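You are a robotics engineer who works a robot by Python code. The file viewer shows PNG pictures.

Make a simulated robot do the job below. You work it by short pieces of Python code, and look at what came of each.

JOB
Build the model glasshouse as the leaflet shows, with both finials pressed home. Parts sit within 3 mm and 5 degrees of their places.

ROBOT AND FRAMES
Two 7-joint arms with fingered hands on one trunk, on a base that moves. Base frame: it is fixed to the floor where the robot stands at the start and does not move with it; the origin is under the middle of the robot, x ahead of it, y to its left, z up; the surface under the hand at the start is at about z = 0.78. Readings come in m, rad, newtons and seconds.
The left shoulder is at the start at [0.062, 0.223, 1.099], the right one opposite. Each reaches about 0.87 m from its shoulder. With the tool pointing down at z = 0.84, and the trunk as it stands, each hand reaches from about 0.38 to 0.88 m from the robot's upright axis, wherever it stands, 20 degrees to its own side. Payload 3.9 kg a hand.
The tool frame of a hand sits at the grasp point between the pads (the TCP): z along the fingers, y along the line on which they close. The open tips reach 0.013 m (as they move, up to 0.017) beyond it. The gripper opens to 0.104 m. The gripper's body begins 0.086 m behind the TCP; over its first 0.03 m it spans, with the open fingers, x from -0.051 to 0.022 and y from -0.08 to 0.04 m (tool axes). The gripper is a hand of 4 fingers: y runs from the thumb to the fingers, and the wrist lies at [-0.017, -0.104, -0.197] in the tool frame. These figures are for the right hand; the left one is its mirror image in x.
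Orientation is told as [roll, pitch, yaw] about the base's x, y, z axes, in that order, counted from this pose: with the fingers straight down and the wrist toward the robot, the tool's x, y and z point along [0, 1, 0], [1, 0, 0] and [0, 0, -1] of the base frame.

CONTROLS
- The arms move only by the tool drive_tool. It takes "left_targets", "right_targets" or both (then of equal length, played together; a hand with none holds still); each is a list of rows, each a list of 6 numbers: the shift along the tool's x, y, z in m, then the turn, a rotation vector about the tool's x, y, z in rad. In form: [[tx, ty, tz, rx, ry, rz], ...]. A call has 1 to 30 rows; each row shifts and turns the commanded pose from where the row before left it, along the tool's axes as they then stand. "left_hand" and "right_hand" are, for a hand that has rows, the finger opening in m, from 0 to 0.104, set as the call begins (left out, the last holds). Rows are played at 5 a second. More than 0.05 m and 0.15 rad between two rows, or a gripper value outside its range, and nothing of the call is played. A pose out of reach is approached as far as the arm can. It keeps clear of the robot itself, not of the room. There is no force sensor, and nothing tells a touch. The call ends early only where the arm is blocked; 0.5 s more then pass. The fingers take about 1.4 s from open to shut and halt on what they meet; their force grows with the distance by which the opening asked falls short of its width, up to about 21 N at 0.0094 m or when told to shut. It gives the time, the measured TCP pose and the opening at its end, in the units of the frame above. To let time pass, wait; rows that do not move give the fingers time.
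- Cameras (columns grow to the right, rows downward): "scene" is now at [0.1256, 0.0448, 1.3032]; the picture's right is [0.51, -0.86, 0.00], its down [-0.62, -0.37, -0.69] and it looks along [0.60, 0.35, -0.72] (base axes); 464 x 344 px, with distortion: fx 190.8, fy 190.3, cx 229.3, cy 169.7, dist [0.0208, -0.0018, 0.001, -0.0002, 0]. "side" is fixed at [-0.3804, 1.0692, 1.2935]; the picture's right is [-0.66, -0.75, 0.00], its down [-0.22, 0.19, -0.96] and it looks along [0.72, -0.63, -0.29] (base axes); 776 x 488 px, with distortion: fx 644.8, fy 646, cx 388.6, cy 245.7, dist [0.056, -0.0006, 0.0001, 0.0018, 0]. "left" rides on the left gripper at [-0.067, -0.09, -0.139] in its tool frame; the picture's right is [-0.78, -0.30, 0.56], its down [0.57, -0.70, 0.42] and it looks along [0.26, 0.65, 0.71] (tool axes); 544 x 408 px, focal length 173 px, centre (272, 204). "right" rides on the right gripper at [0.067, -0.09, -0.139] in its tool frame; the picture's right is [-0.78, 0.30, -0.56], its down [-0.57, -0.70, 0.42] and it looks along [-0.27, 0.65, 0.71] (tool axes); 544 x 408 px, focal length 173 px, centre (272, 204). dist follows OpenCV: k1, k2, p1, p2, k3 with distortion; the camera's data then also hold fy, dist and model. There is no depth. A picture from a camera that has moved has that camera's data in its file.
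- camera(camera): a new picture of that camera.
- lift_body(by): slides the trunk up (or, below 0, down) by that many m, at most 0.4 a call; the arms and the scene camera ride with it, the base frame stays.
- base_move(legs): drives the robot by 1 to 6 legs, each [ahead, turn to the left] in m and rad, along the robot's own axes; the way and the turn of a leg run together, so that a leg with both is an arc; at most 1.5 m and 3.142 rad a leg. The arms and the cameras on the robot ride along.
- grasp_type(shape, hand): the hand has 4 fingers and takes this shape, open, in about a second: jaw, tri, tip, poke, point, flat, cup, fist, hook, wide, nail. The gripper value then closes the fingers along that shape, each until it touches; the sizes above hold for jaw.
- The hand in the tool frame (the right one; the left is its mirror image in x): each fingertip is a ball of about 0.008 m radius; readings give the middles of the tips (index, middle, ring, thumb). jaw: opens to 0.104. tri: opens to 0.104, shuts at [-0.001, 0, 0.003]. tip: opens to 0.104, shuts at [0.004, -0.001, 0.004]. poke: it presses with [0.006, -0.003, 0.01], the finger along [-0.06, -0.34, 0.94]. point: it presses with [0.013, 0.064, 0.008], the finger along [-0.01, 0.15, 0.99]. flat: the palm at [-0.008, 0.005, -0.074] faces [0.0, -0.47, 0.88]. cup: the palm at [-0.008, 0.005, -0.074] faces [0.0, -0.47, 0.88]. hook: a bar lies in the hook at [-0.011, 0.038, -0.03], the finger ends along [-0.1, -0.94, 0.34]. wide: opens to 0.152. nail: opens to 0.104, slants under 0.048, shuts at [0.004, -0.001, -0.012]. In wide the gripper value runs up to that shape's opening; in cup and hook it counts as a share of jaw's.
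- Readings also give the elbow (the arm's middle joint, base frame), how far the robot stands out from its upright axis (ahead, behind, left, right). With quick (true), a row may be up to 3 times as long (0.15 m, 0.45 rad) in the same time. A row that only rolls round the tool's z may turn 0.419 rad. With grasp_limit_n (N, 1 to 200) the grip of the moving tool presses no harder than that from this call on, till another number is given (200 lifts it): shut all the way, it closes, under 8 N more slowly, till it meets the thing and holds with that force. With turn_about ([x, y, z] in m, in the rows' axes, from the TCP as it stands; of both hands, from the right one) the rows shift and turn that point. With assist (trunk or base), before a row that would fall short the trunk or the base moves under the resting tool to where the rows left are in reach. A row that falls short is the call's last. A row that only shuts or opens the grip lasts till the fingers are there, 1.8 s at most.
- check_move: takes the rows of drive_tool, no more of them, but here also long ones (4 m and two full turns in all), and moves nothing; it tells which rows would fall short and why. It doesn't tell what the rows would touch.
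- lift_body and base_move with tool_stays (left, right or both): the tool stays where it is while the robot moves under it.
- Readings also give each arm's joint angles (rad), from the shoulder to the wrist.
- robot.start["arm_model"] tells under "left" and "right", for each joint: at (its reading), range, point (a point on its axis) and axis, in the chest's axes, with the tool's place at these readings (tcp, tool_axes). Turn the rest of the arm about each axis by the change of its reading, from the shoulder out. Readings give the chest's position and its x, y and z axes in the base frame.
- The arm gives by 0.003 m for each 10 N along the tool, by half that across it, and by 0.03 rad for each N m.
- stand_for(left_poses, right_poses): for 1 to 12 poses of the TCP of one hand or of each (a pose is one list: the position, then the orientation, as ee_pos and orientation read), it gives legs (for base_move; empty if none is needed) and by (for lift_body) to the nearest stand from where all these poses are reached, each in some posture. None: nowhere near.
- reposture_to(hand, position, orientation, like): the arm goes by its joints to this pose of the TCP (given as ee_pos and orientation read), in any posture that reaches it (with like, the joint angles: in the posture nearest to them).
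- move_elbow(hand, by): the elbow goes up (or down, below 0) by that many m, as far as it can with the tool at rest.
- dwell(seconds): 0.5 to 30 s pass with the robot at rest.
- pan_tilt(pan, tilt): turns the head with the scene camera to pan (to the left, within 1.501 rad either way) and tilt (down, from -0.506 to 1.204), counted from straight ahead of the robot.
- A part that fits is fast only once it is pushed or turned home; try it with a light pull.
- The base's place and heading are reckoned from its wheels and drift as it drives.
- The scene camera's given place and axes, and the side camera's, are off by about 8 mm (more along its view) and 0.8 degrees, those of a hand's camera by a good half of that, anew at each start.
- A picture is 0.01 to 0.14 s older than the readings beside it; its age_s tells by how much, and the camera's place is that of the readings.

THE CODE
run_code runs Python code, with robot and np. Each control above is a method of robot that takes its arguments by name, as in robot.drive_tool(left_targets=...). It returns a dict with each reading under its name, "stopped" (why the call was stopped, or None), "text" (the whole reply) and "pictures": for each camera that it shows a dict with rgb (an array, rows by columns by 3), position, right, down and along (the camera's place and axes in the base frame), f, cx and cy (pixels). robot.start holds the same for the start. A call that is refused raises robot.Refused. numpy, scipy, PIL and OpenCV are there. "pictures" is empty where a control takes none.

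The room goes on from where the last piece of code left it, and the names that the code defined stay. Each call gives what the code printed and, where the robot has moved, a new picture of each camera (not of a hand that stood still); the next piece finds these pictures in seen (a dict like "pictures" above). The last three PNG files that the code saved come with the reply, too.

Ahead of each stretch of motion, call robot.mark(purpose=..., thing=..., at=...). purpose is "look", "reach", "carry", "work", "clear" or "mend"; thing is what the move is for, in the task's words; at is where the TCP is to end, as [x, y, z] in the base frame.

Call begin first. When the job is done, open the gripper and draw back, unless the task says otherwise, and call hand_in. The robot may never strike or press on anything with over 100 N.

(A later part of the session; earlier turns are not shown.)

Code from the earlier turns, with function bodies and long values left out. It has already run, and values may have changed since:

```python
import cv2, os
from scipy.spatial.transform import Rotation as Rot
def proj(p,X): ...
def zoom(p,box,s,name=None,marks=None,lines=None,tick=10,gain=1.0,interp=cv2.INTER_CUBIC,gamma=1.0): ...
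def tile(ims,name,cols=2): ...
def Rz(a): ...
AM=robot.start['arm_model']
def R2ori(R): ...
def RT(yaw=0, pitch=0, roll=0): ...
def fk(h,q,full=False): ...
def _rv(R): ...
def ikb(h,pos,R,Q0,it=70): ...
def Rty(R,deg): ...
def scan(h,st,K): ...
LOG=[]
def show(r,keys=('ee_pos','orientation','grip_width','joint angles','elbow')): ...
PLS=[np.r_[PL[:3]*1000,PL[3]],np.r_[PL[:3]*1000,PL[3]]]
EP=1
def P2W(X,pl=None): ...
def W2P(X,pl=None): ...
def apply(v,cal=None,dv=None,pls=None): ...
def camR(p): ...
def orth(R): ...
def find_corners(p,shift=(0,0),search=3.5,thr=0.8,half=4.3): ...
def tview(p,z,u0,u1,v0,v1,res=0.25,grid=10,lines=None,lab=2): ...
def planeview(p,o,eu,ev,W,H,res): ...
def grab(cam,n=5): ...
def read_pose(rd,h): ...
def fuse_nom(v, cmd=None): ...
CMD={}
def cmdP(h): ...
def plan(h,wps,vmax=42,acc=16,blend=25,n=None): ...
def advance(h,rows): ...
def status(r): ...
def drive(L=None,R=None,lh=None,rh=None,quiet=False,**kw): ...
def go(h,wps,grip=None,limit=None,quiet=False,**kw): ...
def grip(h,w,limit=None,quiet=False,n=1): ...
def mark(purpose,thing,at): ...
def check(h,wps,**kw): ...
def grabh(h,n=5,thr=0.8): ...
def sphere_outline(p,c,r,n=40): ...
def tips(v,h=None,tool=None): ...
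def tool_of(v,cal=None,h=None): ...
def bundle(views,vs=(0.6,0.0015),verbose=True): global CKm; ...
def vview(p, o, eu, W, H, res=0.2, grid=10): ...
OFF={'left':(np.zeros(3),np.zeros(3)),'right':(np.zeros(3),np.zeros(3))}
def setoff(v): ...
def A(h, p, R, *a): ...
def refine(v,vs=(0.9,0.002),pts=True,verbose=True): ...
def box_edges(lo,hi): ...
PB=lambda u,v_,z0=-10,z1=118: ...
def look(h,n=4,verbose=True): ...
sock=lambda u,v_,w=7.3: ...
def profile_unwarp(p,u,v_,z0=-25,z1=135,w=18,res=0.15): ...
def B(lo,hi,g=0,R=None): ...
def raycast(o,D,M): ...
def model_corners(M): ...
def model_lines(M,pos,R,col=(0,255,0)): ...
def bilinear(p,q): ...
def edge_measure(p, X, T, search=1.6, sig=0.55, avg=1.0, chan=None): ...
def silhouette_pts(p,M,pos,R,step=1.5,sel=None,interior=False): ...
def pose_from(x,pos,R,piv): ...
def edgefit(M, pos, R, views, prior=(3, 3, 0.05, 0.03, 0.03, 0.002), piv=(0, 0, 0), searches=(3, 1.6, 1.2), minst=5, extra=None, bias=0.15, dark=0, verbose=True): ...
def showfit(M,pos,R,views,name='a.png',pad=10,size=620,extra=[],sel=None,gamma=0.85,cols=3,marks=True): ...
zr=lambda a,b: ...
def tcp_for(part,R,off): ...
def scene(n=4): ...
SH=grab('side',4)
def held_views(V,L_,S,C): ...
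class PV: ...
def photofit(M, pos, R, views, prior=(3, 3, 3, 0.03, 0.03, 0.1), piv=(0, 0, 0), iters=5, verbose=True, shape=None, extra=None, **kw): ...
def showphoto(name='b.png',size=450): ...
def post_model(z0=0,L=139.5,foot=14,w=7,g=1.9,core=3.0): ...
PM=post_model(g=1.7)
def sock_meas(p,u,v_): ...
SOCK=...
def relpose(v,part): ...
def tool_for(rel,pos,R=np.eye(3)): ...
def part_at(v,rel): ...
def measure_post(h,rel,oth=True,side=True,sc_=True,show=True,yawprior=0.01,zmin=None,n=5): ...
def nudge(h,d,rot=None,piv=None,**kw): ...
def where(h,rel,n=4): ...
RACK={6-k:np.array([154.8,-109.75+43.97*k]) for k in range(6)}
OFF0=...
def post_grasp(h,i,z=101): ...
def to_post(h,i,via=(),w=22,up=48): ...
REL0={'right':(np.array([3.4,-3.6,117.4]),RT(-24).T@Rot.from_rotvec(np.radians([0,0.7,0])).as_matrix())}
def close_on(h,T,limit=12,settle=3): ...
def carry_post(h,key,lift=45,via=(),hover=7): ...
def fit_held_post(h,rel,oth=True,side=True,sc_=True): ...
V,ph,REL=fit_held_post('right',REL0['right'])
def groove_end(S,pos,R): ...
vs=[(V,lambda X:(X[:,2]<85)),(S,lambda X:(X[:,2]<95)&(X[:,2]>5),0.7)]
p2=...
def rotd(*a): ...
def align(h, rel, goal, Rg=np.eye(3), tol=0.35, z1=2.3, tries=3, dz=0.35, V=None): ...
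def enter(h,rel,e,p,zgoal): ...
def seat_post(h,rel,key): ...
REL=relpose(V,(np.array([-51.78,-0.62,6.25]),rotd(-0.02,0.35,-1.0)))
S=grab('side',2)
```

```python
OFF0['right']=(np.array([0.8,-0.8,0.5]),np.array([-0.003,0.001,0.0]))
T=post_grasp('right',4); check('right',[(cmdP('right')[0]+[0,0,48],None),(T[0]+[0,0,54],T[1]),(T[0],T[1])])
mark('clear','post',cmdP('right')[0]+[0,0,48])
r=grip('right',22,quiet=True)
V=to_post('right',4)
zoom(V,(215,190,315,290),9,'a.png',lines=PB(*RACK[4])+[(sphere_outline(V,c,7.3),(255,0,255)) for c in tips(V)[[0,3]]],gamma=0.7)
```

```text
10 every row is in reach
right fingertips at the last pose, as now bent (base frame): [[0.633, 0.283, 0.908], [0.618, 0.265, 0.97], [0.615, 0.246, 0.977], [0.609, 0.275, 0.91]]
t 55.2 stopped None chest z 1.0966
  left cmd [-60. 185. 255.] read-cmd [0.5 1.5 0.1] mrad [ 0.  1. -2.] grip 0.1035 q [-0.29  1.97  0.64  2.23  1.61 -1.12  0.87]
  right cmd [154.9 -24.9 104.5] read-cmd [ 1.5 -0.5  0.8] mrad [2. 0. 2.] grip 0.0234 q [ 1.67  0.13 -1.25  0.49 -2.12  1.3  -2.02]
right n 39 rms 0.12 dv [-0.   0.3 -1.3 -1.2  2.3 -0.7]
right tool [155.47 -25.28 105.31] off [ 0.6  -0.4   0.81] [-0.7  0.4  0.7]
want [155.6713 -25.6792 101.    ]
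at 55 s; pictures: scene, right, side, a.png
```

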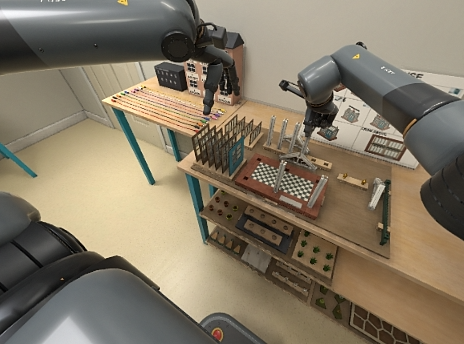

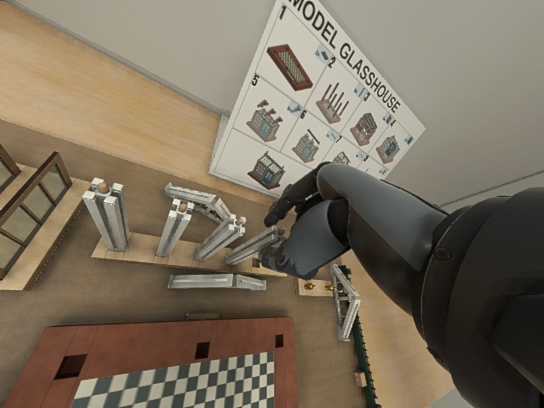

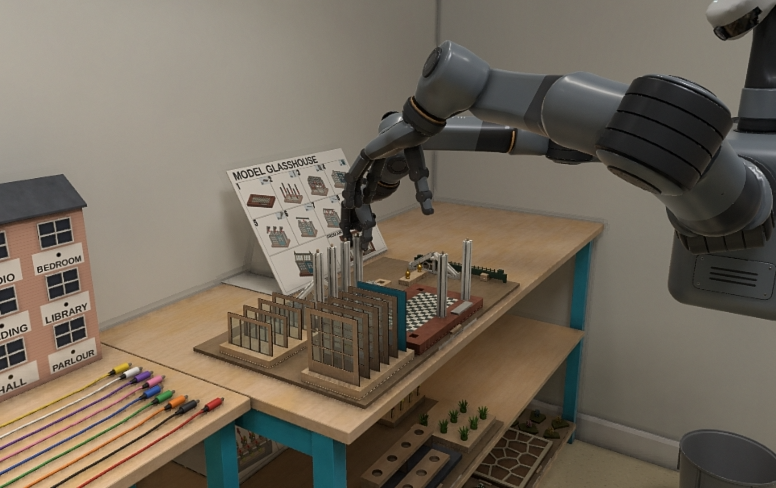

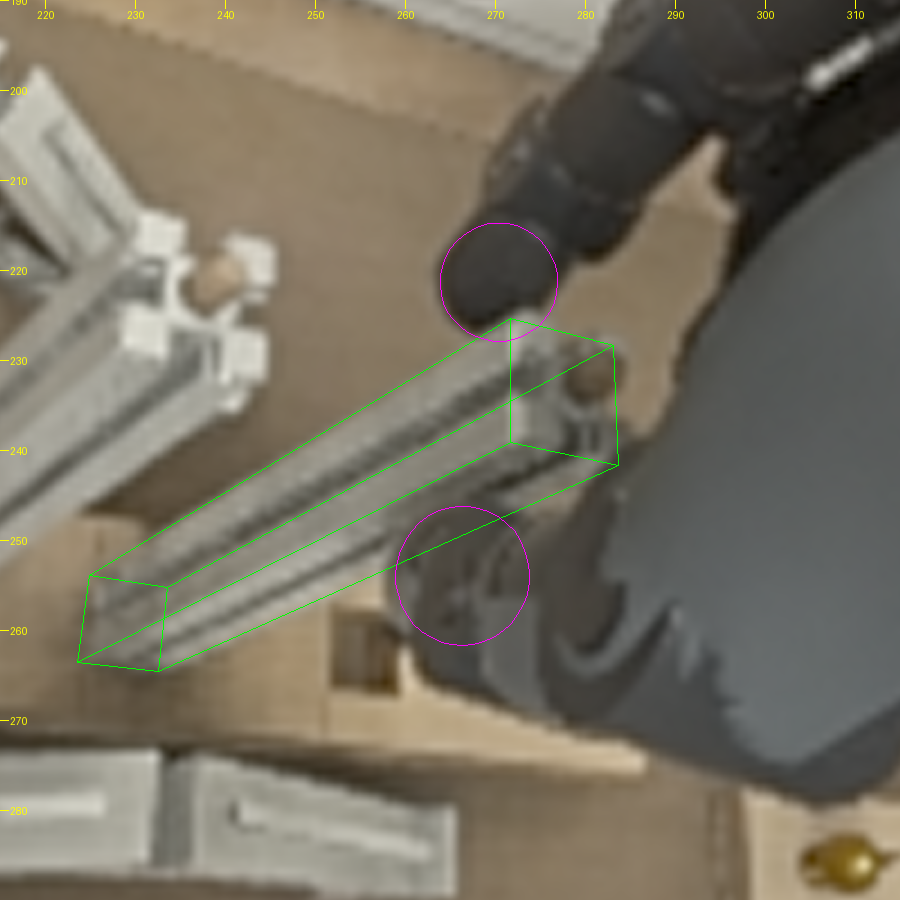

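```python
VP4=V
REL0['right']=(np.array([3.0,-3.8,117.6]),RT(-23).T@rotd(0,0.4,0))
close_on('right',post_grasp('right',4))
carry_post('right','FR',lift=56,via=[[95,-75,166]])
V,ph,REL=fit_held_post('right',REL0['right'])
S=grab('side',3); print(groove_end(S,*ph))
```

```text
grip 0.0098 [0.0076, 0.0099, 0.0038] [-0.0024, -0.0132, 0.0023]
t 60.4 stopped None chest z 1.0956
  left cmd [-60. 185. 255.] read-cmd [0.4 1.3 0.2] mrad [ 0.  1. -2.] grip 0.1035 q [-0.29  1.97  0.64  2.23  1.61 -1.13  0.87]
  right cmd [  53.1 -108.   124.1] read-cmd [-0.9 -0.8  1. ] mrad [-6. -1. -0.] grip 0.0098 q [ 1.58  0.67 -1.26  1.42 -2.11  1.55 -1.67]
[[0.0076, 0.0099, 0.0038], [-0.0109, -0.0008, -0.0573], [-0.0301, -0.005, -0.0642], [-0.002, -0.0128, 0.0028]]
right n 113 rms 0.09 dv [-1.8 -0.7 -1.3 -1.4  2.   0.4]
right tool [  52.33 -107.97  124.44] off [-0.77  0.08  0.32] [-5.8  0.  -2.5]
pred [  50.95 -104.05    6.81] [-0.16 -0.06 -0.14]
fit [  50.77 -104.39    7.51] rot deg [-0.07  0.96  1.4 ] sd [0.18 0.22 0.45] [0.27 0.21 1.26] [('right', 53, 0.06, 0.02), ('left', 51, 0.09, -0.03), ('side', 50, 0.18, 0.11), ('scene', 26, 0.15, 0.03)]
pfit [  50.9  -104.5     7.51] rot deg [0.09 1.07 0.91] sd [0.08 0.1  0.  ] [0.08 0.07 0.36] [('right', 501, np.float64(4.4)), ('left', 509, np.float64(5.4))] last 0.48 
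rel [  2.61  -3.82 116.91] yaw 1.154076048798315
[(0.47, 46), (0.88, 27)]
at 60 s; pictures: scene, right, side, a.png
```

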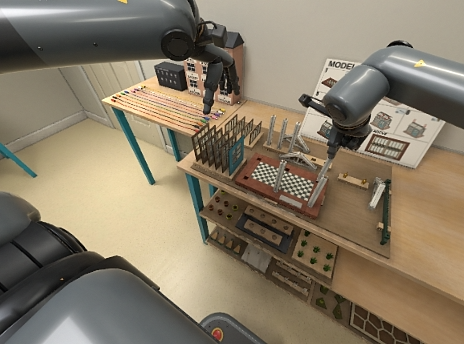

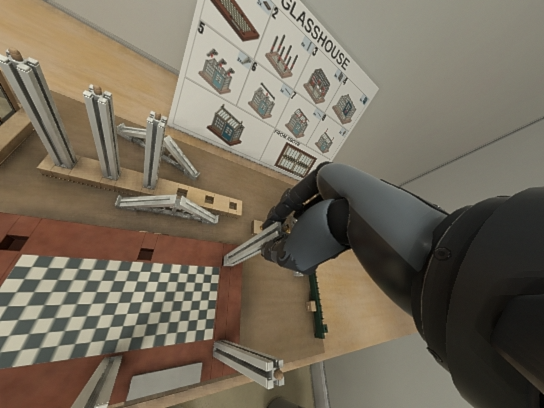

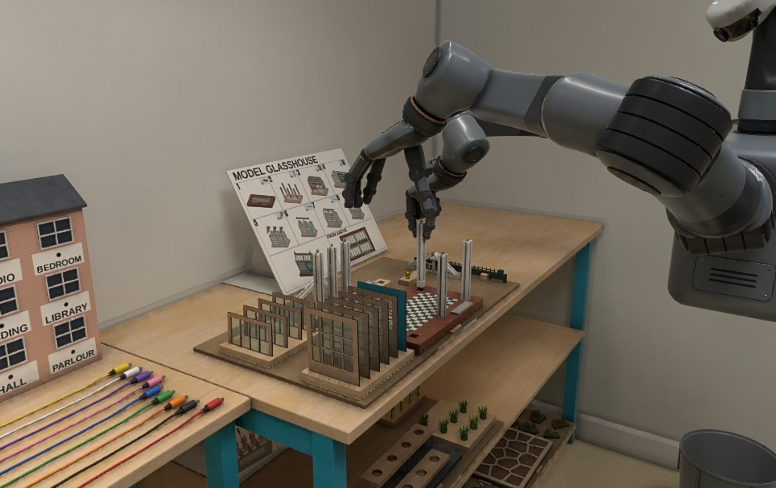

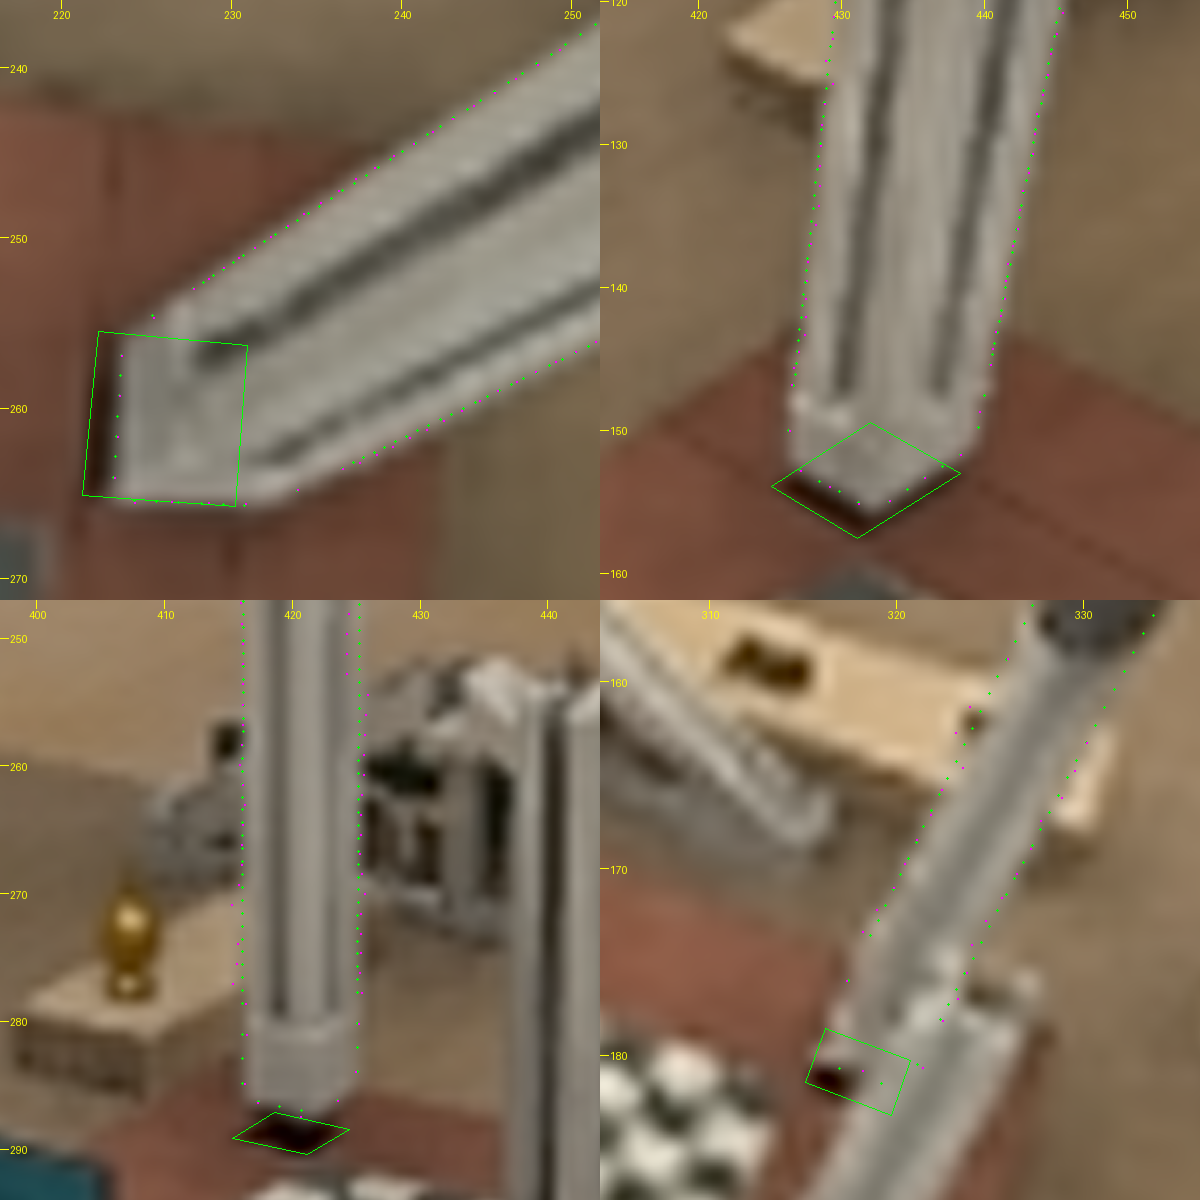

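```python
VFR=V
def seat_post(h,rel,key,tol=0.85):
    mark('work','post',tool_for(rel,[*SOCK[key],-14.5])[0])
    V,p,R,e=align(h,rel,[*SOCK[key],0],tol=tol,tries=2)
    V,p,R,lag,df=enter(h,rel,e/0.6*0.8,p,-3.5)
    if lag>1.6 or p[2]>-2: print('NOT IN'); return False
    top=p+R@[0,0,117]; d=np.array(SOCK[key])-top[:2]
    r=nudge(h,[*d,-16.0-p[2]],vmax=4,acc=3,quiet=True); V,p,R=where(h,rel); print(r[h+'_fingertips'])
    return V
V2=seat_post('right',REL,'FR')
S=grab('side',2); tile([profile_unwarp(S,*SOCK[k],-15,160) for k in['NR','NM','FR']],'b.png',3)
```

```text
right tool [  52.78 -108.66  120.04] off [ 0.07 -0.26  1.13] [-7.2 -0.9  2.9]
  part [  53.33 -105.1     3.1 ] [-0.08 -0.05  0.31]
right tool [  51.59 -107.97  119.77] off [-0.37  0.04  1.21] [-6.9 -0.9  3. ]
  part [  52.14 -104.36    2.83] [-0.06 -0.05  0.32]
right tool [  52.15 -107.15  112.85] off [-0.01  1.04  0.62] [-7.1 -0.5  3. ]
  part [  52.66 -103.58   -4.09] [-0.08 -0.03  0.32]
  lag -0.59 finger 1.9
right tool [  51.81 -108.59  102.18] off [-0.15  0.79  1.86] [-5.6 -0.5  3.6]
  part [  52.32 -104.84  -14.76] [ 0.01 -0.03  0.35]
[[0.0076, 0.0099, 0.0038], [-0.0109, -0.0008, -0.0573], [-0.0298, -0.0039, -0.064], [-0.0001, -0.013, 0.0018]]
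at 64 s; pictures: scene, right, side, b.png
```

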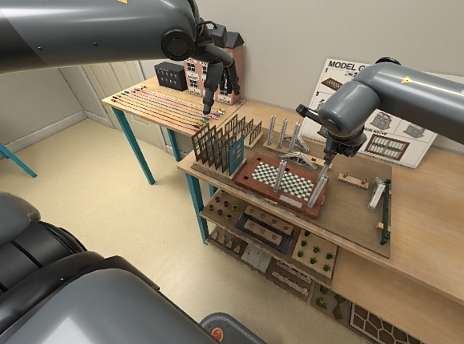

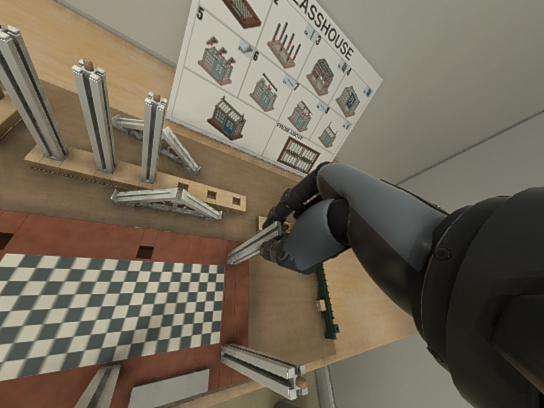

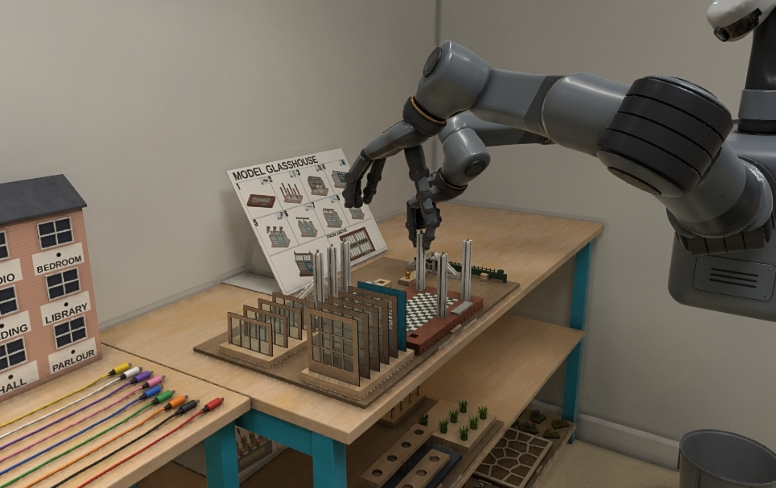

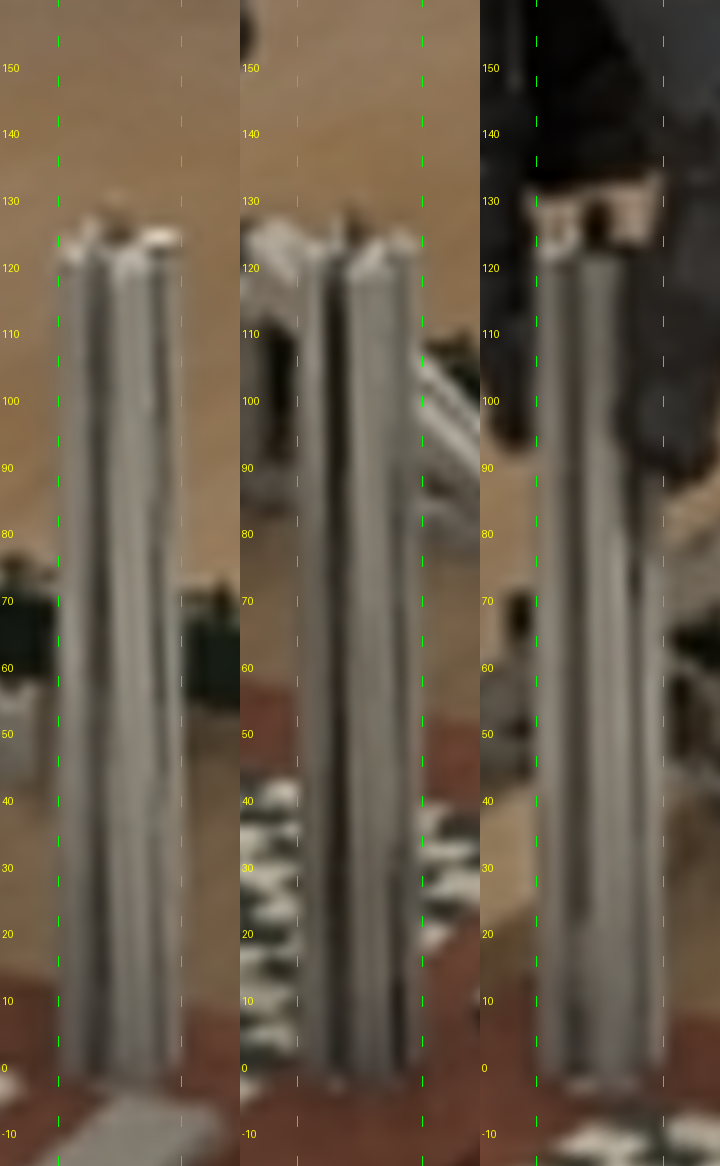

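```python
mark('clear','post',[100,-235,150])
r=grip('right',22,quiet=True)
r=robot.grasp_type(shape='tip',hand='left'); status(r)
p0,R0c=cmdP('right')
wr=[(p0+[0,0,50],R0c,30),([100,-235,150],RT(58))]
T=post_grasp('left',1); OFF['left']=OFF0['left']
wl=[A('left',T[0]+[-30,10,75],T[1]),A('left',T[0]+[0,0,45],T[1]),A('left',T[0]+[0,0,4],T[1],14)]
Rr=plan('right',wr,blend=14); Ll=plan('left',wl,blend=14,n=len(Rr)); Rr=plan('right',wr,blend=14,n=len(Ll))
print(len(Ll),robot.check_move(left_targets=Ll,right_targets=Rr)['text'])
mark('reach','post',T[0])
r=drive(L=Ll,R=Rr,lh=22); print(r['left_fingertips'])
V=look('left'); print('want',T[0]); VS=look('right')
zoom(V,(229,190,329,290),9,'a.png',lines=PB(*RACK[1])+[(sphere_outline(V,c,7.3),(255,0,255)) for c in tips(V)[[0,3]]],gamma=0.7)
```

```text
t 66.7 stopped None chest z 1.0956
  left cmd [-60. 185. 255.] read-cmd [0.5 1.4 0.2] mrad [ 0.  1. -2.] grip 0.0984 q [-0.29  1.97  0.64  2.23  1.61 -1.13  0.87]
  right cmd [  52.  -109.4  100.3] read-cmd [-0.5 -0.5 -0.1] mrad [-4. -2.  6.] grip 0.0219 q [ 1.56  0.66 -1.29  1.44 -2.15  1.52 -1.62]
15 left hand would fall short: row 8, 9, 10, 11, 13 (row 8: joint 1, 2 at its end (1 is at the shoulder); short by 0.027 m and 0.052 rad; another posture of the arm reaches the last pose; with assist the robot looks for a place from which the rows are in reach)
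right hand would fall short: row 11, 12, 13, 14 (row 11: joint 7 at its end (1 is at the shoulder); short by 0.011 m and 0.122 rad; another posture of the arm reaches the last pose; with assist the robot looks for a place from which the rows are in reach)
left fingertips at the last pose, as now bent (base frame): [[0.636, 0.434, 0.914], [0.574, 0.415, 0.961], [0.558, 0.427, 0.967], [0.535, 0.371, 0.916]]
right fingertips at the last pose, as now bent (base frame): [[0.626, 0.079, 0.958], [0.638, 0.053, 1.008], [0.656, 0.045, 1.016], [0.624, 0.041, 0.959]]
t 68.9 stopped None chest z 1.0968
  left cmd [155.6 112.8 104.5] read-cmd [-66.5  20.4  86.3] mrad [  0.  -3. -70.] grip 0.0222 q [-1.16  2.56  1.22  1.69  1.41 -1.03  1.28]
  right cmd [ 100. -235.  150.] read-cmd [-25.1  62.    0.6] mrad [   6.   -8. -740.] grip 0.0219 q [ 1.42  0.97 -1.13  1.49 -1.86  1.13 -2.54]
[[-0.0074, 0.0115, 0.0022], [0.0107, -0.0027, -0.0465], [0.0296, -0.0063, -0.0551], [-0.0005, -0.0166, 0.0017]]
left n 104 rms 0.09 dv [-0.2 -0.1 -0.9 -1.8 -0.1 -0.3]
left tool [ 87.84 132.64 191.94] off [-67.73  19.87  87.44] [ -0.3  -1.2 -68.6]
want [155.6713 113.9692 101.    ]
right n 117 rms 0.06 dv [-0.8 -1.6 -0.1  0.9  2.4 -0. ]
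right tool [  75.94 -171.24  150.47] off [-24.06  63.76   0.47] [   5.8  -11.2 -740.7]
at 69 s; pictures: scene, right, left, side, a.png
```

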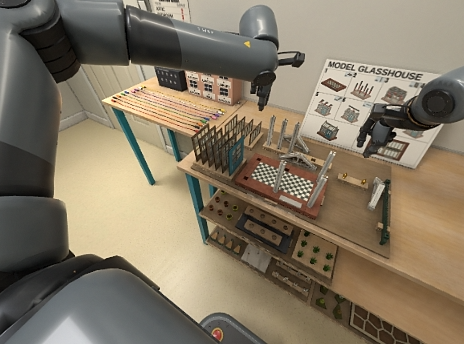

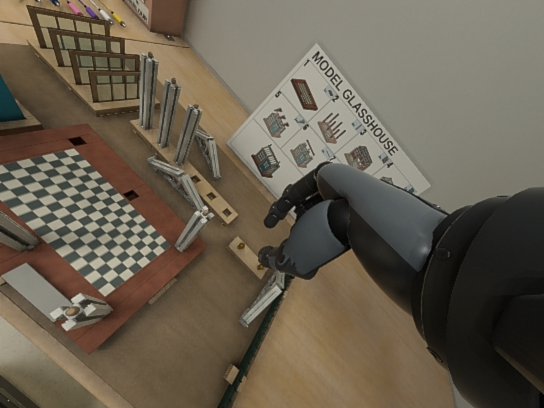

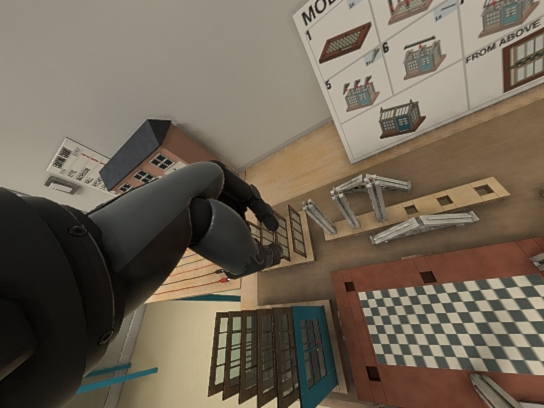

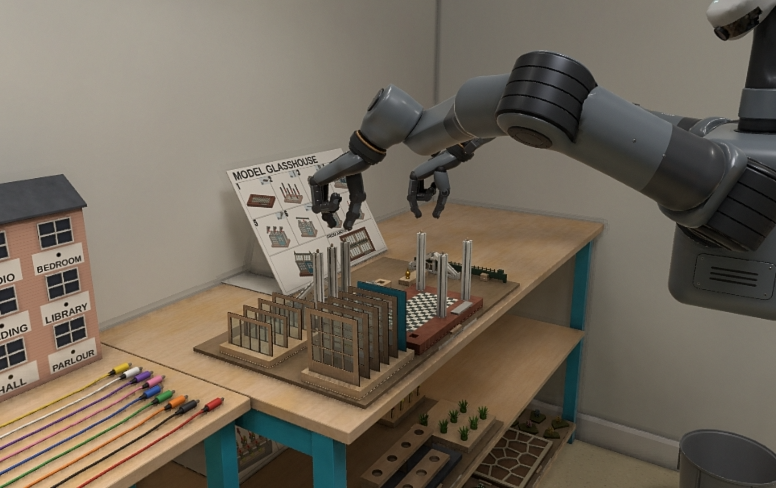

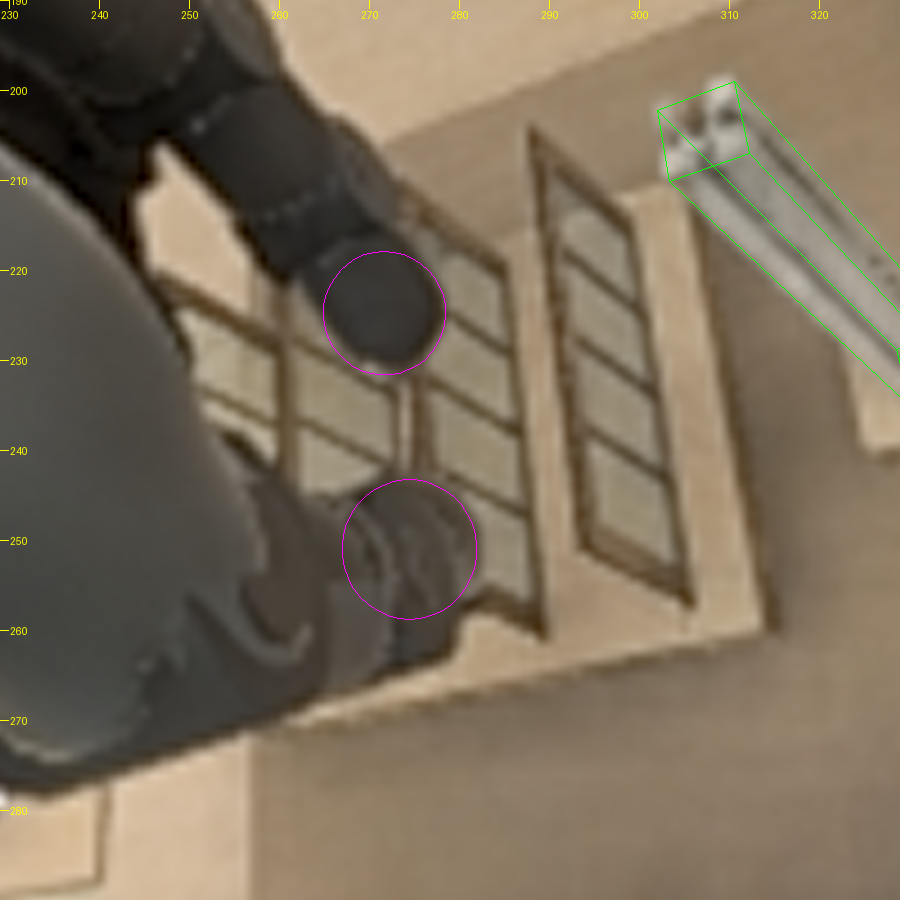

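```python
print(r['text'][:1500])
def resync(h,V):
    p,R=tool_of(V); o=OFF0[h]; CMD[h]=(P2W(p-o[0]),Rz(PLS[EP][3])@cv2.Rodrigues(-o[1])[0]@R); OFF[h]=o
resync('left',V); resync('right',VS)
BASE=(np.mean([l['chest position'][:2] for l in LOG],0),np.mean([l['robot x, y, heading'][2] for l in LOG])); print(BASE)
def toChest(p,R,dz=0):
    Bz=Rz(BASE[1]); return Bz.T@(P2W(p)/1000-np.r_[BASE[0],1.0968+dz]),Bz.T@Rz(PLS[EP][3])@R
def fromChest(x,dz=0): return W2P(1000*(x@Rz(BASE[1]).T+np.r_[BASE[0],1.0968+dz]))
def families(h,p,R,dz=0,n=150,show=True):
    rg=np.array(AM[h]['range']); Q=np.random.RandomState(1).uniform(rg[:,0],rg[:,1],(n,7)); pc,Rc=toChest(p,R,dz)
    Q,e,M=ikb(h,np.tile(pc,(n,1)),np.tile(Rc,(n,1,1)),Q,it=90); ok=e<0.001; Q=Q[ok];m=M[ok].min(1); out=[]
    for i in np.argsort(-m):
        if all(np.abs(Q[i]-q).max()>0.7 for q,_ in out): out.append((Q[i],m[i]))
    if show:
        for q,mm in out[:6]: print('   ',np.round(q,2),'margin %.2f'%mm,'elbow',np.round(fromChest(fk(h,q,True)[2][3],dz)))
    return out
for nm,h,p,R in[('p1','left',[156,114,101],RT(21)),('NL','left',[-52,109,110],RT(23)),('NL-67','left',[-52,109,110],RT(-67)),('w1','left',[-20,300,95],RT(-90)),('bNRup','left',[-52,-52,240],RT(0)),('t3','right',[100,-270,10],RT(90)),('stby','right',[100,-235,150],RT(58)),('fin','right',[0,-110,190],RT(0))]:
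    print(nm); families(h,np.array(p,float),R)
```

```text
clock: 68.9
left_ee_pos: [0.513, 0.409, 1.0027]
left_orientation: [-0.001, -0.003, 0.588]
left_grip_width: 0.0222
left_shape: tip
left_fingertips: [[-0.0074, 0.0115, 0.0022], [0.0107, -0.0027, -0.0465], [0.0296, -0.0063, -0.0551], [-0.0005, -0.0166, 0.0017]]
left_joint angles: [-1.159, 2.562, 1.216, 1.688, 1.41, -1.033, 1.278]
left_elbow: [0.0751, 0.4417, 1.2358]
left hand out of reach, approached as far as the arm can: row 8 (row 8: joint 1, 2 at its end (1 is at the shoulder); short by 0.028 m and 0.052 rad)
right_ee_pos: [0.5868, 0.1115, 0.9625]
right_orientation: [0.0, -0.01, 0.562]
right_grip_width: 0.0219
right_shape: tip
right_fingertips: [[0.0085, 0.0185, 0.0036], [-0.0111, -0.004, -0.0465], [-0.0298, -0.0072, -0.0538], [0.0005, -0.019, 0.0025]]
right_joint angles: [1.422, 0.974, -1.134, 1.492, -1.862, 1.129, -2.538]
right_elbow: [0.3788, -0.2738, 1.1417]
left joints allow a turn about the tool's z of: [0.873, 0.0]
right joints allow a turn about the tool's z of: [2.094, -0.175]
trunk travel left (down, up): [-0.55, 0.39]
robot x, y, heading: [-0.0498, -0.0057, 0.288]
stands out: [0.701, 0.242, 0.474, 0.447]
chest position: [-0.0491, -0.0071, 1.0968]
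chest axes: [[0.959, 0.2834, 0.0005], [-0.2834, 0.959, 0.0006], [-0.0003, -0.0007, 1.0]]
head pan, tilt: [0.534, 0.805]
(array([-0.0484, -0.0066]), np.float64(0.2879583333333333))
p1
    [ 1.53  1.04 -1.59  1.56  1.09 -1.11  1.4 ] margin 0.90 elbow [-242.  279.  345.]
    [ 1.62  1.   -1.62  1.18 -1.8   1.04 -2.13] margin 0.87 elbow [-236.  264.  365.]
    [ 1.03  0.8  -0.82  1.49  0.68 -1.45  1.12] margin 0.56 elbow [-243.  264.  216.]
    [ 0.86  0.13 -0.04  1.32 -0.12 -1.59  0.55] margin 0.41 elbow [-246.  116.  122.]
    [ 2.    0.86 -2.32  1.17 -1.3   0.73 -2.14] margin 0.24 elbow [-237.  211.  437.]
    [ 2.03 -0.37  2.33  1.56  1.74  0.76  2.59] margin 0.03 elbow [-255.  -73.  350.]
NL
    [ 1.72  1.5  -1.63  2.11 -1.95  1.25 -1.67] margin 0.41 elbow [-345.  353.  401.]
    [ 1.09  1.43 -0.91  2.11 -2.08  1.47 -1.79] margin 0.41 elbow [-343.  370.  322.]
    [-0.78  2.42  0.73  2.32  1.15 -1.01  1.87] margin 0.14 elbow [-377.  311.  459.]
    [ 0.83  1.36 -0.85  2.4   0.84 -1.59  1.6 ] margin 0.11 elbow [-350.  374.  273.]
    [-0.8   2.47  0.83  1.96 -1.7   0.98 -1.67] margin 0.10 elbow [-368.  300.  464.]
    [ 1.49  1.54 -1.56  2.44  0.94 -1.34  1.77] margin 0.08 elbow [-354.  367.  371.]
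NL-67
    [ 0.93  1.53 -0.98  1.76 -1.02  1.    2.26] margin 0.75 elbow [-374.  385.  315.]
    [ 0.45  1.1  -0.18  2.09  1.6  -1.41 -0.39] margin 0.43 elbow [-372.  363.  184.]
    [ 1.48  1.64 -1.45  2.1   2.12 -0.82 -0.58] margin 0.41 elbow [-380.  376.  379.]
    [-0.94  2.34  0.91  1.9   2.54 -0.72 -0.84] margin 0.21 elbow [-381.  330.  437.]
    [ 2.22 -0.23  2.4   1.73 -1.34 -1.65 -2.11] margin 0.16 elbow [-262.  -57.  412.]
    [-0.84  2.41  0.46  1.77 -0.14  0.7   1.7 ] margin 0.16 elbow [-376.  320.  446.]
w1
    [ 1.29  1.47 -1.6   1.1  -0.58  1.46  1.28] margin 0.55 elbow [-343.  368.  337.]
    [ 1.12  1.48 -1.08  1.36  2.33 -1.48 -1.47] margin 0.53 elbow [-351.  374.  328.]
    [ 0.87  1.35 -0.86  1.03 -0.95  1.61  1.41] margin 0.39 elbow [-345.  372.  276.]
    [1.9  0.38 2.34 1.4  1.35 1.8  0.34] margin 0.21 elbow [-200.  130.  394.]
    [ 1.81  0.34  2.26  1.   -1.58 -1.89 -2.42] margin 0.12 elbow [-193.  130.  367.]
bNRup
    [ 1.83  1.17 -1.33  1.9  -1.71  1.39 -1.97] margin 0.62 elbow [-277.  285.  428.]
    [ 1.64  1.16 -1.19  2.26  1.28 -1.51  1.49] margin 0.25 elbow [-268.  296.  389.]
t3
    [ 1.22  0.79 -1.09  1.04  2.01 -1.27 -1.21] margin 0.74 elbow [-223. -455.  256.]
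    [ 1.37  0.78 -1.72  0.72 -0.51  1.21  1.47] margin 0.68 elbow [-214. -443.  277.]
    [ 1.14  0.68 -0.99  0.62 -1.17  1.39  1.58] margin 0.59 elbow [-220. -435.  225.]
    [ 1.59 -0.05  1.94  0.64 -0.97 -1.66 -1.88] margin 0.34 elbow [-196. -254.  279.]
    [ 1.62 -0.1   2.18  1.04  1.98  1.68  0.87] margin 0.31 elbow [-201. -238.  277.]
    [ 1.01  0.09  0.34  0.94  0.58 -1.87 -1.39] margin 0.14 elbow [-225. -315.  157.]
stby
    [ 1.46  1.07 -1.25  1.52  1.88 -0.99 -0.31] margin 0.98 elbow [-251. -501.  341.]
    [ 1.65  1.06 -1.72  1.19 -0.73  0.89  2.31] margin 0.69 elbow [-248. -487.  372.]
    [ 1.27  0.95 -1.01  1.12 -1.29  1.15  2.47] margin 0.53 elbow [-240. -490.  290.]
    [ 0.95  0.56 -0.31  1.49  1.15 -1.58 -0.34] margin 0.43 elbow [-235. -431.  179.]
    [ 2.04 -0.25  2.17  1.13 -1.16 -1.52 -1.47] margin 0.15 elbow [-240. -166.  372.]
    [ 2.05 -0.28  2.3   1.5   1.98  1.53  1.31] margin 0.12 elbow [-246. -156.  368.]
fin
    [ 1.94  0.93 -1.59  1.68 -1.71  1.2  -1.92] margin 0.81 elbow [-245. -434.  441.]
    [ 1.54  0.9  -1.24  2.04  1.08 -1.5   1.48] margin 0.48 elbow [-223. -456.  346.]
    [ 0.95  0.26 -0.58  1.9   0.35 -2.    0.94] margin 0.01 elbow [-233. -343.  144.]
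at 69 s; pictures: none, as the robot has not moved
```

```python
QA=np.array([1.5,1.05,-1.5,1.6,1.4,-1.1,0.6])
def margins(h,K,dz,seed=QA):
    ps=[];Rs=[]
    for k,(x,R) in K.items():
        a,b=toChest(np.array(x,float),R,dz); ps.append(a);Rs.append(b)
    Q,e,M=ikb(h,np.array(ps),np.array(Rs),np.tile(seed,(len(K),1)),it=110); return np.where(e<0.002,M.min(1),-1),Q
KL={'p1':([156,114,101],RT(21)),'p3':([156,26,101],RT(21)),'NL':([-52,109,102],RT(23)),'NL-67':([-52,109,102],RT(-67)),'FM':([52,4,102],RT(23)),'bNLup':([-52,42,250],RT(0)),'bNL':([-52,42,115],RT(0)),'bNRup':([-52,-62,250],RT(0)),'bNR':([-52,-62,115],RT(0)),'bFR':([52,-62,115],RT(0)),
'w1':([-30,300,95],RT(-90)),'w1up':([-30,300,230],RT(-90)),'endR':([-10,-105,115],RT(-90)),'eRup':([-10,-105,250],RT(-90)),'t1':([118,-5,10],RT(0)),'t2':([215,30,10],RT(0)),'tL':([0,105,160],RT(-90)),'r1':([155,290,42],RT(-90)),'r1t':([155,290,42],Rty(RT(-90),25)),'r4':([155,175,42],RT(-90)),'rfF':([-35,52,185],RT(0,25)),'rfB':([35,-52,185],RT(0,-25))}
KR={'stby':([100,-235,150],RT(58)),'t3':([100,-270,10],RT(90)),'rdg':([70,-300,0],RT(90)),'tR':([0,-105,160],RT(90)),'rdgP':([0,0,175],RT(0)),'fin':([125,-230,0],RT(0)),'finL':([0,110,190],RT(0)),'finR':([0,-110,190],RT(0))}
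f=lambda m:' '.join('%5s'%('%.2f'%a if a>=0 else 'X') for a in m)
print('     '+' '.join('%5s'%k for k in KL),'|',' '.join('%5s'%k for k in KR))
for dz in[0,0.05,0.1,0.15,0.2,0.25]: print('%.2f'%dz,f(margins('left',KL,dz)[0]),'|',f(margins('right',KR,dz)[0]))
def swing(h,q1,dz):
    q0=np.array(LOG[-1][h+'_joint angles'])
    for t in np.linspace(0,1,9):
        p,R,pts,_=fk(h,q0+(q1-q0)*t,True); print('  ',np.round(fromChest(p,dz)),'wrist',np.round(fromChest(pts[6],dz)),'elbow',np.round(fromChest(pts[3],dz)))
dz=0.12
for h,x,R in[('left',[110,120,270],RT(21)),('right',[70,-260,270],RT(58))]:
    q=margins(h,{'a':(x,R)},dz)[1][0]; print(h,q); swing(h,q,dz)
```

```text
p1    p3    NL NL-67    FM bNLup   bNL bNRup   bNR   bFR    w1  w1up  endR  eRup    t1    t2    tL    r1   r1t    r4   rfF   rfB |  stby    t3   rdg    tR  rdgP   fin  finL  finR
0.00  0.83  0.77  0.08  0.41  0.56  0.16  0.09  0.27  0.20  0.59  0.49  0.29  0.78  0.70  0.88  1.04  0.63     X  0.64     X  0.52  0.31 |  0.95  0.70  0.74  0.83  0.71  0.91  0.64  0.46
0.05  0.87  0.80  0.12  0.42  0.59  0.11  0.12  0.22  0.23  0.61  0.55  0.37  0.78  0.78  0.96  0.95  0.70     X  0.44     X  0.48  0.34 |  0.98  0.73  0.77  0.83  0.71  0.99  0.61  0.45
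0.10  0.92  0.84  0.19  0.45  0.64  0.09  0.18  0.20  0.29  0.66  0.60  0.44  0.81  0.79  1.07  0.79  0.77     X     X     X  0.47  0.40 |  1.00  0.75  0.80  0.84  0.72  1.11  0.58  0.46
0.15  0.97  0.89  0.28  0.50  0.69  0.10  0.26  0.21  0.37  0.74  0.64  0.51  0.87  0.77  1.04  0.51  0.83     X     X     X  0.48  0.49 |  1.04  0.37  0.81  0.87  0.72  1.05  0.53  0.50
0.20  1.04  0.96  0.39  0.59  0.72  0.13  0.37  0.24  0.48  0.84  0.67  0.56  0.95  0.79  0.93     X  0.89     X     X     X  0.52  0.60 |  1.11     X     X  0.93  0.73  0.94  0.47  0.57
0.25  1.07  0.89  0.52  0.69  0.78  0.20  0.50  0.31  0.61  0.96  0.68  0.61  1.05  0.82  0.80     X  0.93     X     X     X  0.59  0.72 |  1.20     X     X  1.02  0.75  0.78  0.41  0.66
left [ 1.5136  1.1968 -1.4529  1.7843  1.0985 -1.2537  1.4008]
   [ 89. 134. 311.] wrist [ 16. 129. 464.] elbow [-323.  288.  547.]
   [ 80. 274. 390.] wrist [ -8. 236. 530.] elbow [-379.  316.  575.]
   [ 41. 391. 430.] wrist [-49. 335. 562.] elbow [-431.  345.  570.]
   [  4. 463. 415.] wrist [-84. 407. 548.] elbow [-462.  373.  539.]
   [ -2. 477. 362.] wrist [-87. 435. 502.] elbow [-464.  393.  495.]
   [ 26. 429. 303.] wrist [-56. 409. 450.] elbow [-434.  399.  454.]
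   [ 67. 334. 266.] wrist [-10. 332. 417.] elbow [-382.  388.  433.]
   [ 98. 220. 257.] wrist [ 27. 223. 411.] elbow [-322.  358.  440.]
   [110. 120. 270.] wrist [ 37. 110. 423.] elbow [-273.  312.  477.]
right [ 1.3037  1.1746 -1.0725  1.6758  1.8088 -1.0408 -0.2696]
   [  76. -171.  271.] wrist [  10. -207.  423.] elbow [-236. -483.  446.]
   [ 37. -73. 342.] wrist [  -6. -191.  455.] elbow [-241. -489.  445.]
   [ 34. -34. 457.] wrist [  -7. -193.  497.] elbow [-245. -496.  444.]
   [ 79. -64. 561.] wrist [   6. -214.  532.] elbow [-250. -502.  443.]
   [ 152. -141.  599.] wrist [  31. -248.  548.] elbow [-255. -509.  443.]
   [ 214. -225.  554.] wrist [  56. -284.  539.] elbow [-260. -515.  442.]
   [ 227. -279.  450.] wrist [  72. -314.  507.] elbow [-266. -521.  442.]
   [ 175. -287.  338.] wrist [  69. -329.  463.] elbow [-271. -526.  441.]
   [  70. -260.  270.] wrist [  46. -329.  423.] elbow [-277. -532.  441.]
at 69 s; pictures: none, as the robot has not moved
```

```python
def drive(L=None,R=None,lh=None,rh=None,quiet=False,force=False,**kw):
    n=max(len(L or []),len(R or [])); pad=lambda a:a+[[0.]*6]*(n-len(a))
    L=pad(L) if L else None; R=pad(R) if R else None
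    for i in range(0,n,30):
        a={}
        if L: a['left_targets']=L[i:i+30]
        if R: a['right_targets']=R[i:i+30]
        if not force and np.abs(np.array((L or [])+(R or []))).max()>0:
            c=robot.check_move(**a)['text']
            if 'fall short' in c: raise RuntimeError(c)
        a.update(kw)
        if lh is not None and i==0: a['left_hand']=lh/1000
        if rh is not None and i==0: a['right_hand']=rh/1000
        r=robot.drive_tool(**a)
        if L: advance('left',L[i:i+30])
        if R: advance('right',R[i:i+30])
        if r['stopped'] or 'out of reach' in r['text'] or 'blocked' in r['text']:
            status(r); raise RuntimeError('STOPPED '+r['text'])
    if quiet: LOG.append({k:v for k,v in r.items() if k!='pictures'}); LOG[-1]['cmd']=dict(CMD)
    else: status(r)
    return r
DZ=0.0
def lift(by):
    global DZ
    r=robot.lift_body(by=by); DZ+=by
    for h in CMD: CMD[h]=(CMD[h][0]+[0,0,1000*by],CMD[h][1])
    status(r); return r
def repost(h,x,R,seed=QA):
    q=margins(h,{'a':(x,R)},DZ,seed)[1][0]; pw=P2W(x); Rw=Rz(PLS[EP][3])@R
    r=robot.reposture_to(hand=h,position=(pw/1000).tolist(),orientation=R2ori(Rw).tolist(),like=q.tolist()); CMD[h]=(pw,Rw); print(r['text'][:0],q); status(r); return r
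mark('mend','post',[140,116,195])
lift(0.12)
r=repost('left',[140,116,195],RT(21))
V=look('left')
```

```text
t 70.9 stopped None chest z 1.218
  left cmd [ 87.7 131.4 311.4] read-cmd [ 2.5  1.7 -1.8] mrad [-2.  3. -4.] grip 0.0231 q [-1.16  2.56  1.22  1.69  1.41 -1.03  1.28]
  right cmd [  75.1 -170.4  270. ] read-cmd [-0.2  0.1 -0.6] mrad [-2.  4.  1.] grip 0.0219 q [ 1.42  0.97 -1.13  1.49 -1.87  1.13 -2.54]
 [ 1.359   1.0545 -1.4334  1.6225  0.961  -1.1701  1.4122]
t 76.1 stopped None chest z 1.2176
  left cmd [140. 116. 195.] read-cmd [-0.7  0.5 -0.4] mrad [-0.  1.  3.] grip 0.0231 q [ 1.32  1.04 -1.38  1.62  0.94 -1.2   1.4 ]
  right cmd [  75.1 -170.4  270. ] read-cmd [ 2.1 -0.8 -0. ] mrad [-2.  4.  1.] grip 0.0219 q [ 1.42  0.97 -1.13  1.49 -1.86  1.13 -2.54]
left n 72 rms 0.09 dv [-1.1 -0.6 -0.9 -1.2 -0.4 -0.2]
left tool [139.43 116.94 195.71] off [-0.57  0.94  0.71] [0.1 1.3 4.6]
at 76 s; pictures: scene, right, left, side
```

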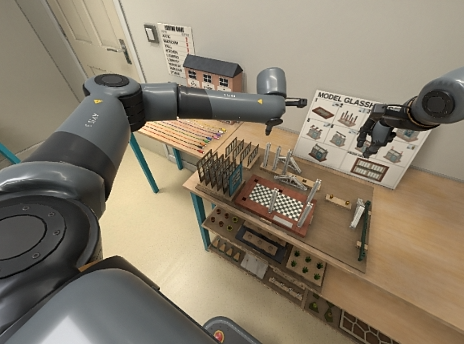

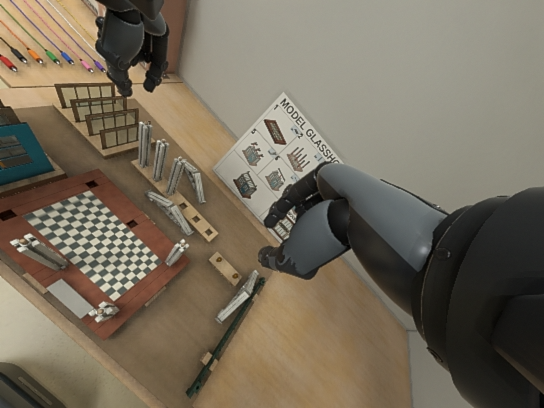

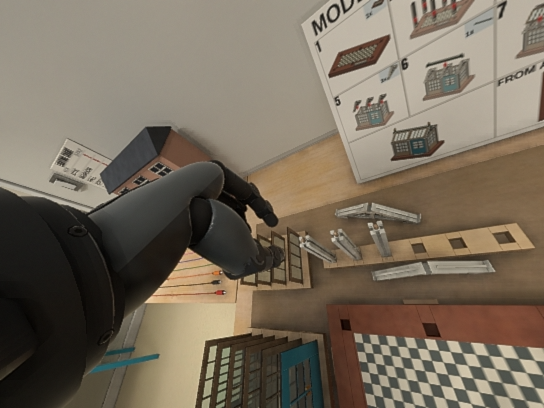

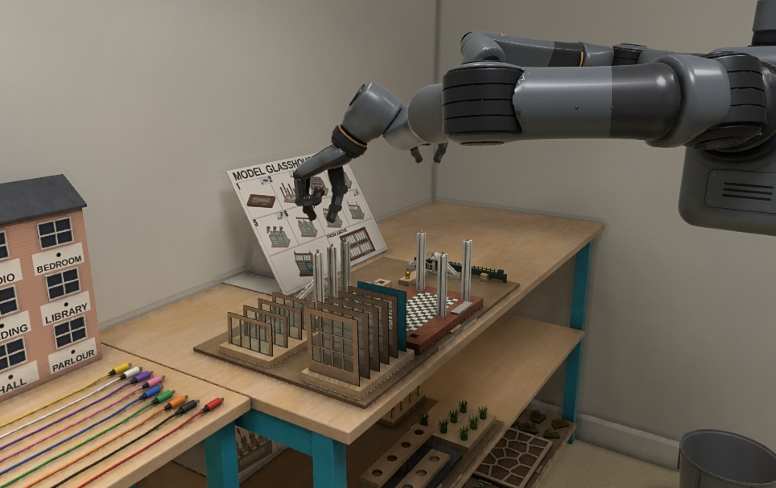

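```python
VLhigh=V
print(LOG[-1]['left_fingertips'],LOG[-1]['left_grip_width'])
OFF0['left']=(np.array([-0.3,0.7,0.6]),np.array([0.0,0.001,0.003])); OFF['left']=OFF0['left']
T=post_grasp('left',1); mark('reach','post',T[0])
r=go('left',[A('left',T[0]+[0,0,48],T[1]),A('left',T[0]+[0,0,4],T[1],14)],blend=14,grip=(None if LOG[-1]['left_fingertips'][0][1]>0.017 else 27)); print(r['left_fingertips'])
V=look('left'); print('want',T[0])
zoom(V,(229,190,329,290),9,'a.png',lines=PB(*RACK[1])+[(sphere_outline(V,c,7.3),(255,0,255)) for c in tips(V)[[0,3]]],gamma=0.7)
```

```text
[[-0.0084, 0.0172, 0.0034], [0.0104, -0.0043, -0.0458], [0.0303, -0.0069, -0.0543], [-0.0002, -0.0194, 0.0031]] 0.0231
t 78.0 stopped None chest z 1.2143
  left cmd [156.  113.3 104.4] read-cmd [ 0.2  0.6 -0.6] mrad [-0.  2.  4.] grip 0.0231 q [ 1.23  0.91 -1.46  1.44  0.83 -1.06  1.45]
  right cmd [  75.1 -170.4  270. ] read-cmd [ 2.  -1.   0.1] mrad [-1.  2.  1.] grip 0.0219 q [ 1.42  0.97 -1.13  1.49 -1.86  1.13 -2.54]
[[-0.0084, 0.0172, 0.0034], [0.0104, -0.0043, -0.0458], [0.0303, -0.0069, -0.0543], [-0.0002, -0.0194, 0.0031]]
left n 13 rms 0.06 dv [ 0.2 -0.2 -0.9 -1.5 -0.3 -1.3]
left tool [155.47 112.92 104.86] off [-0.5  -0.35  0.46] [-0.7  2.   6.1]
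want [155.6713 113.9692 101.    ]
at 78 s; pictures: scene, left, side, a.png
```

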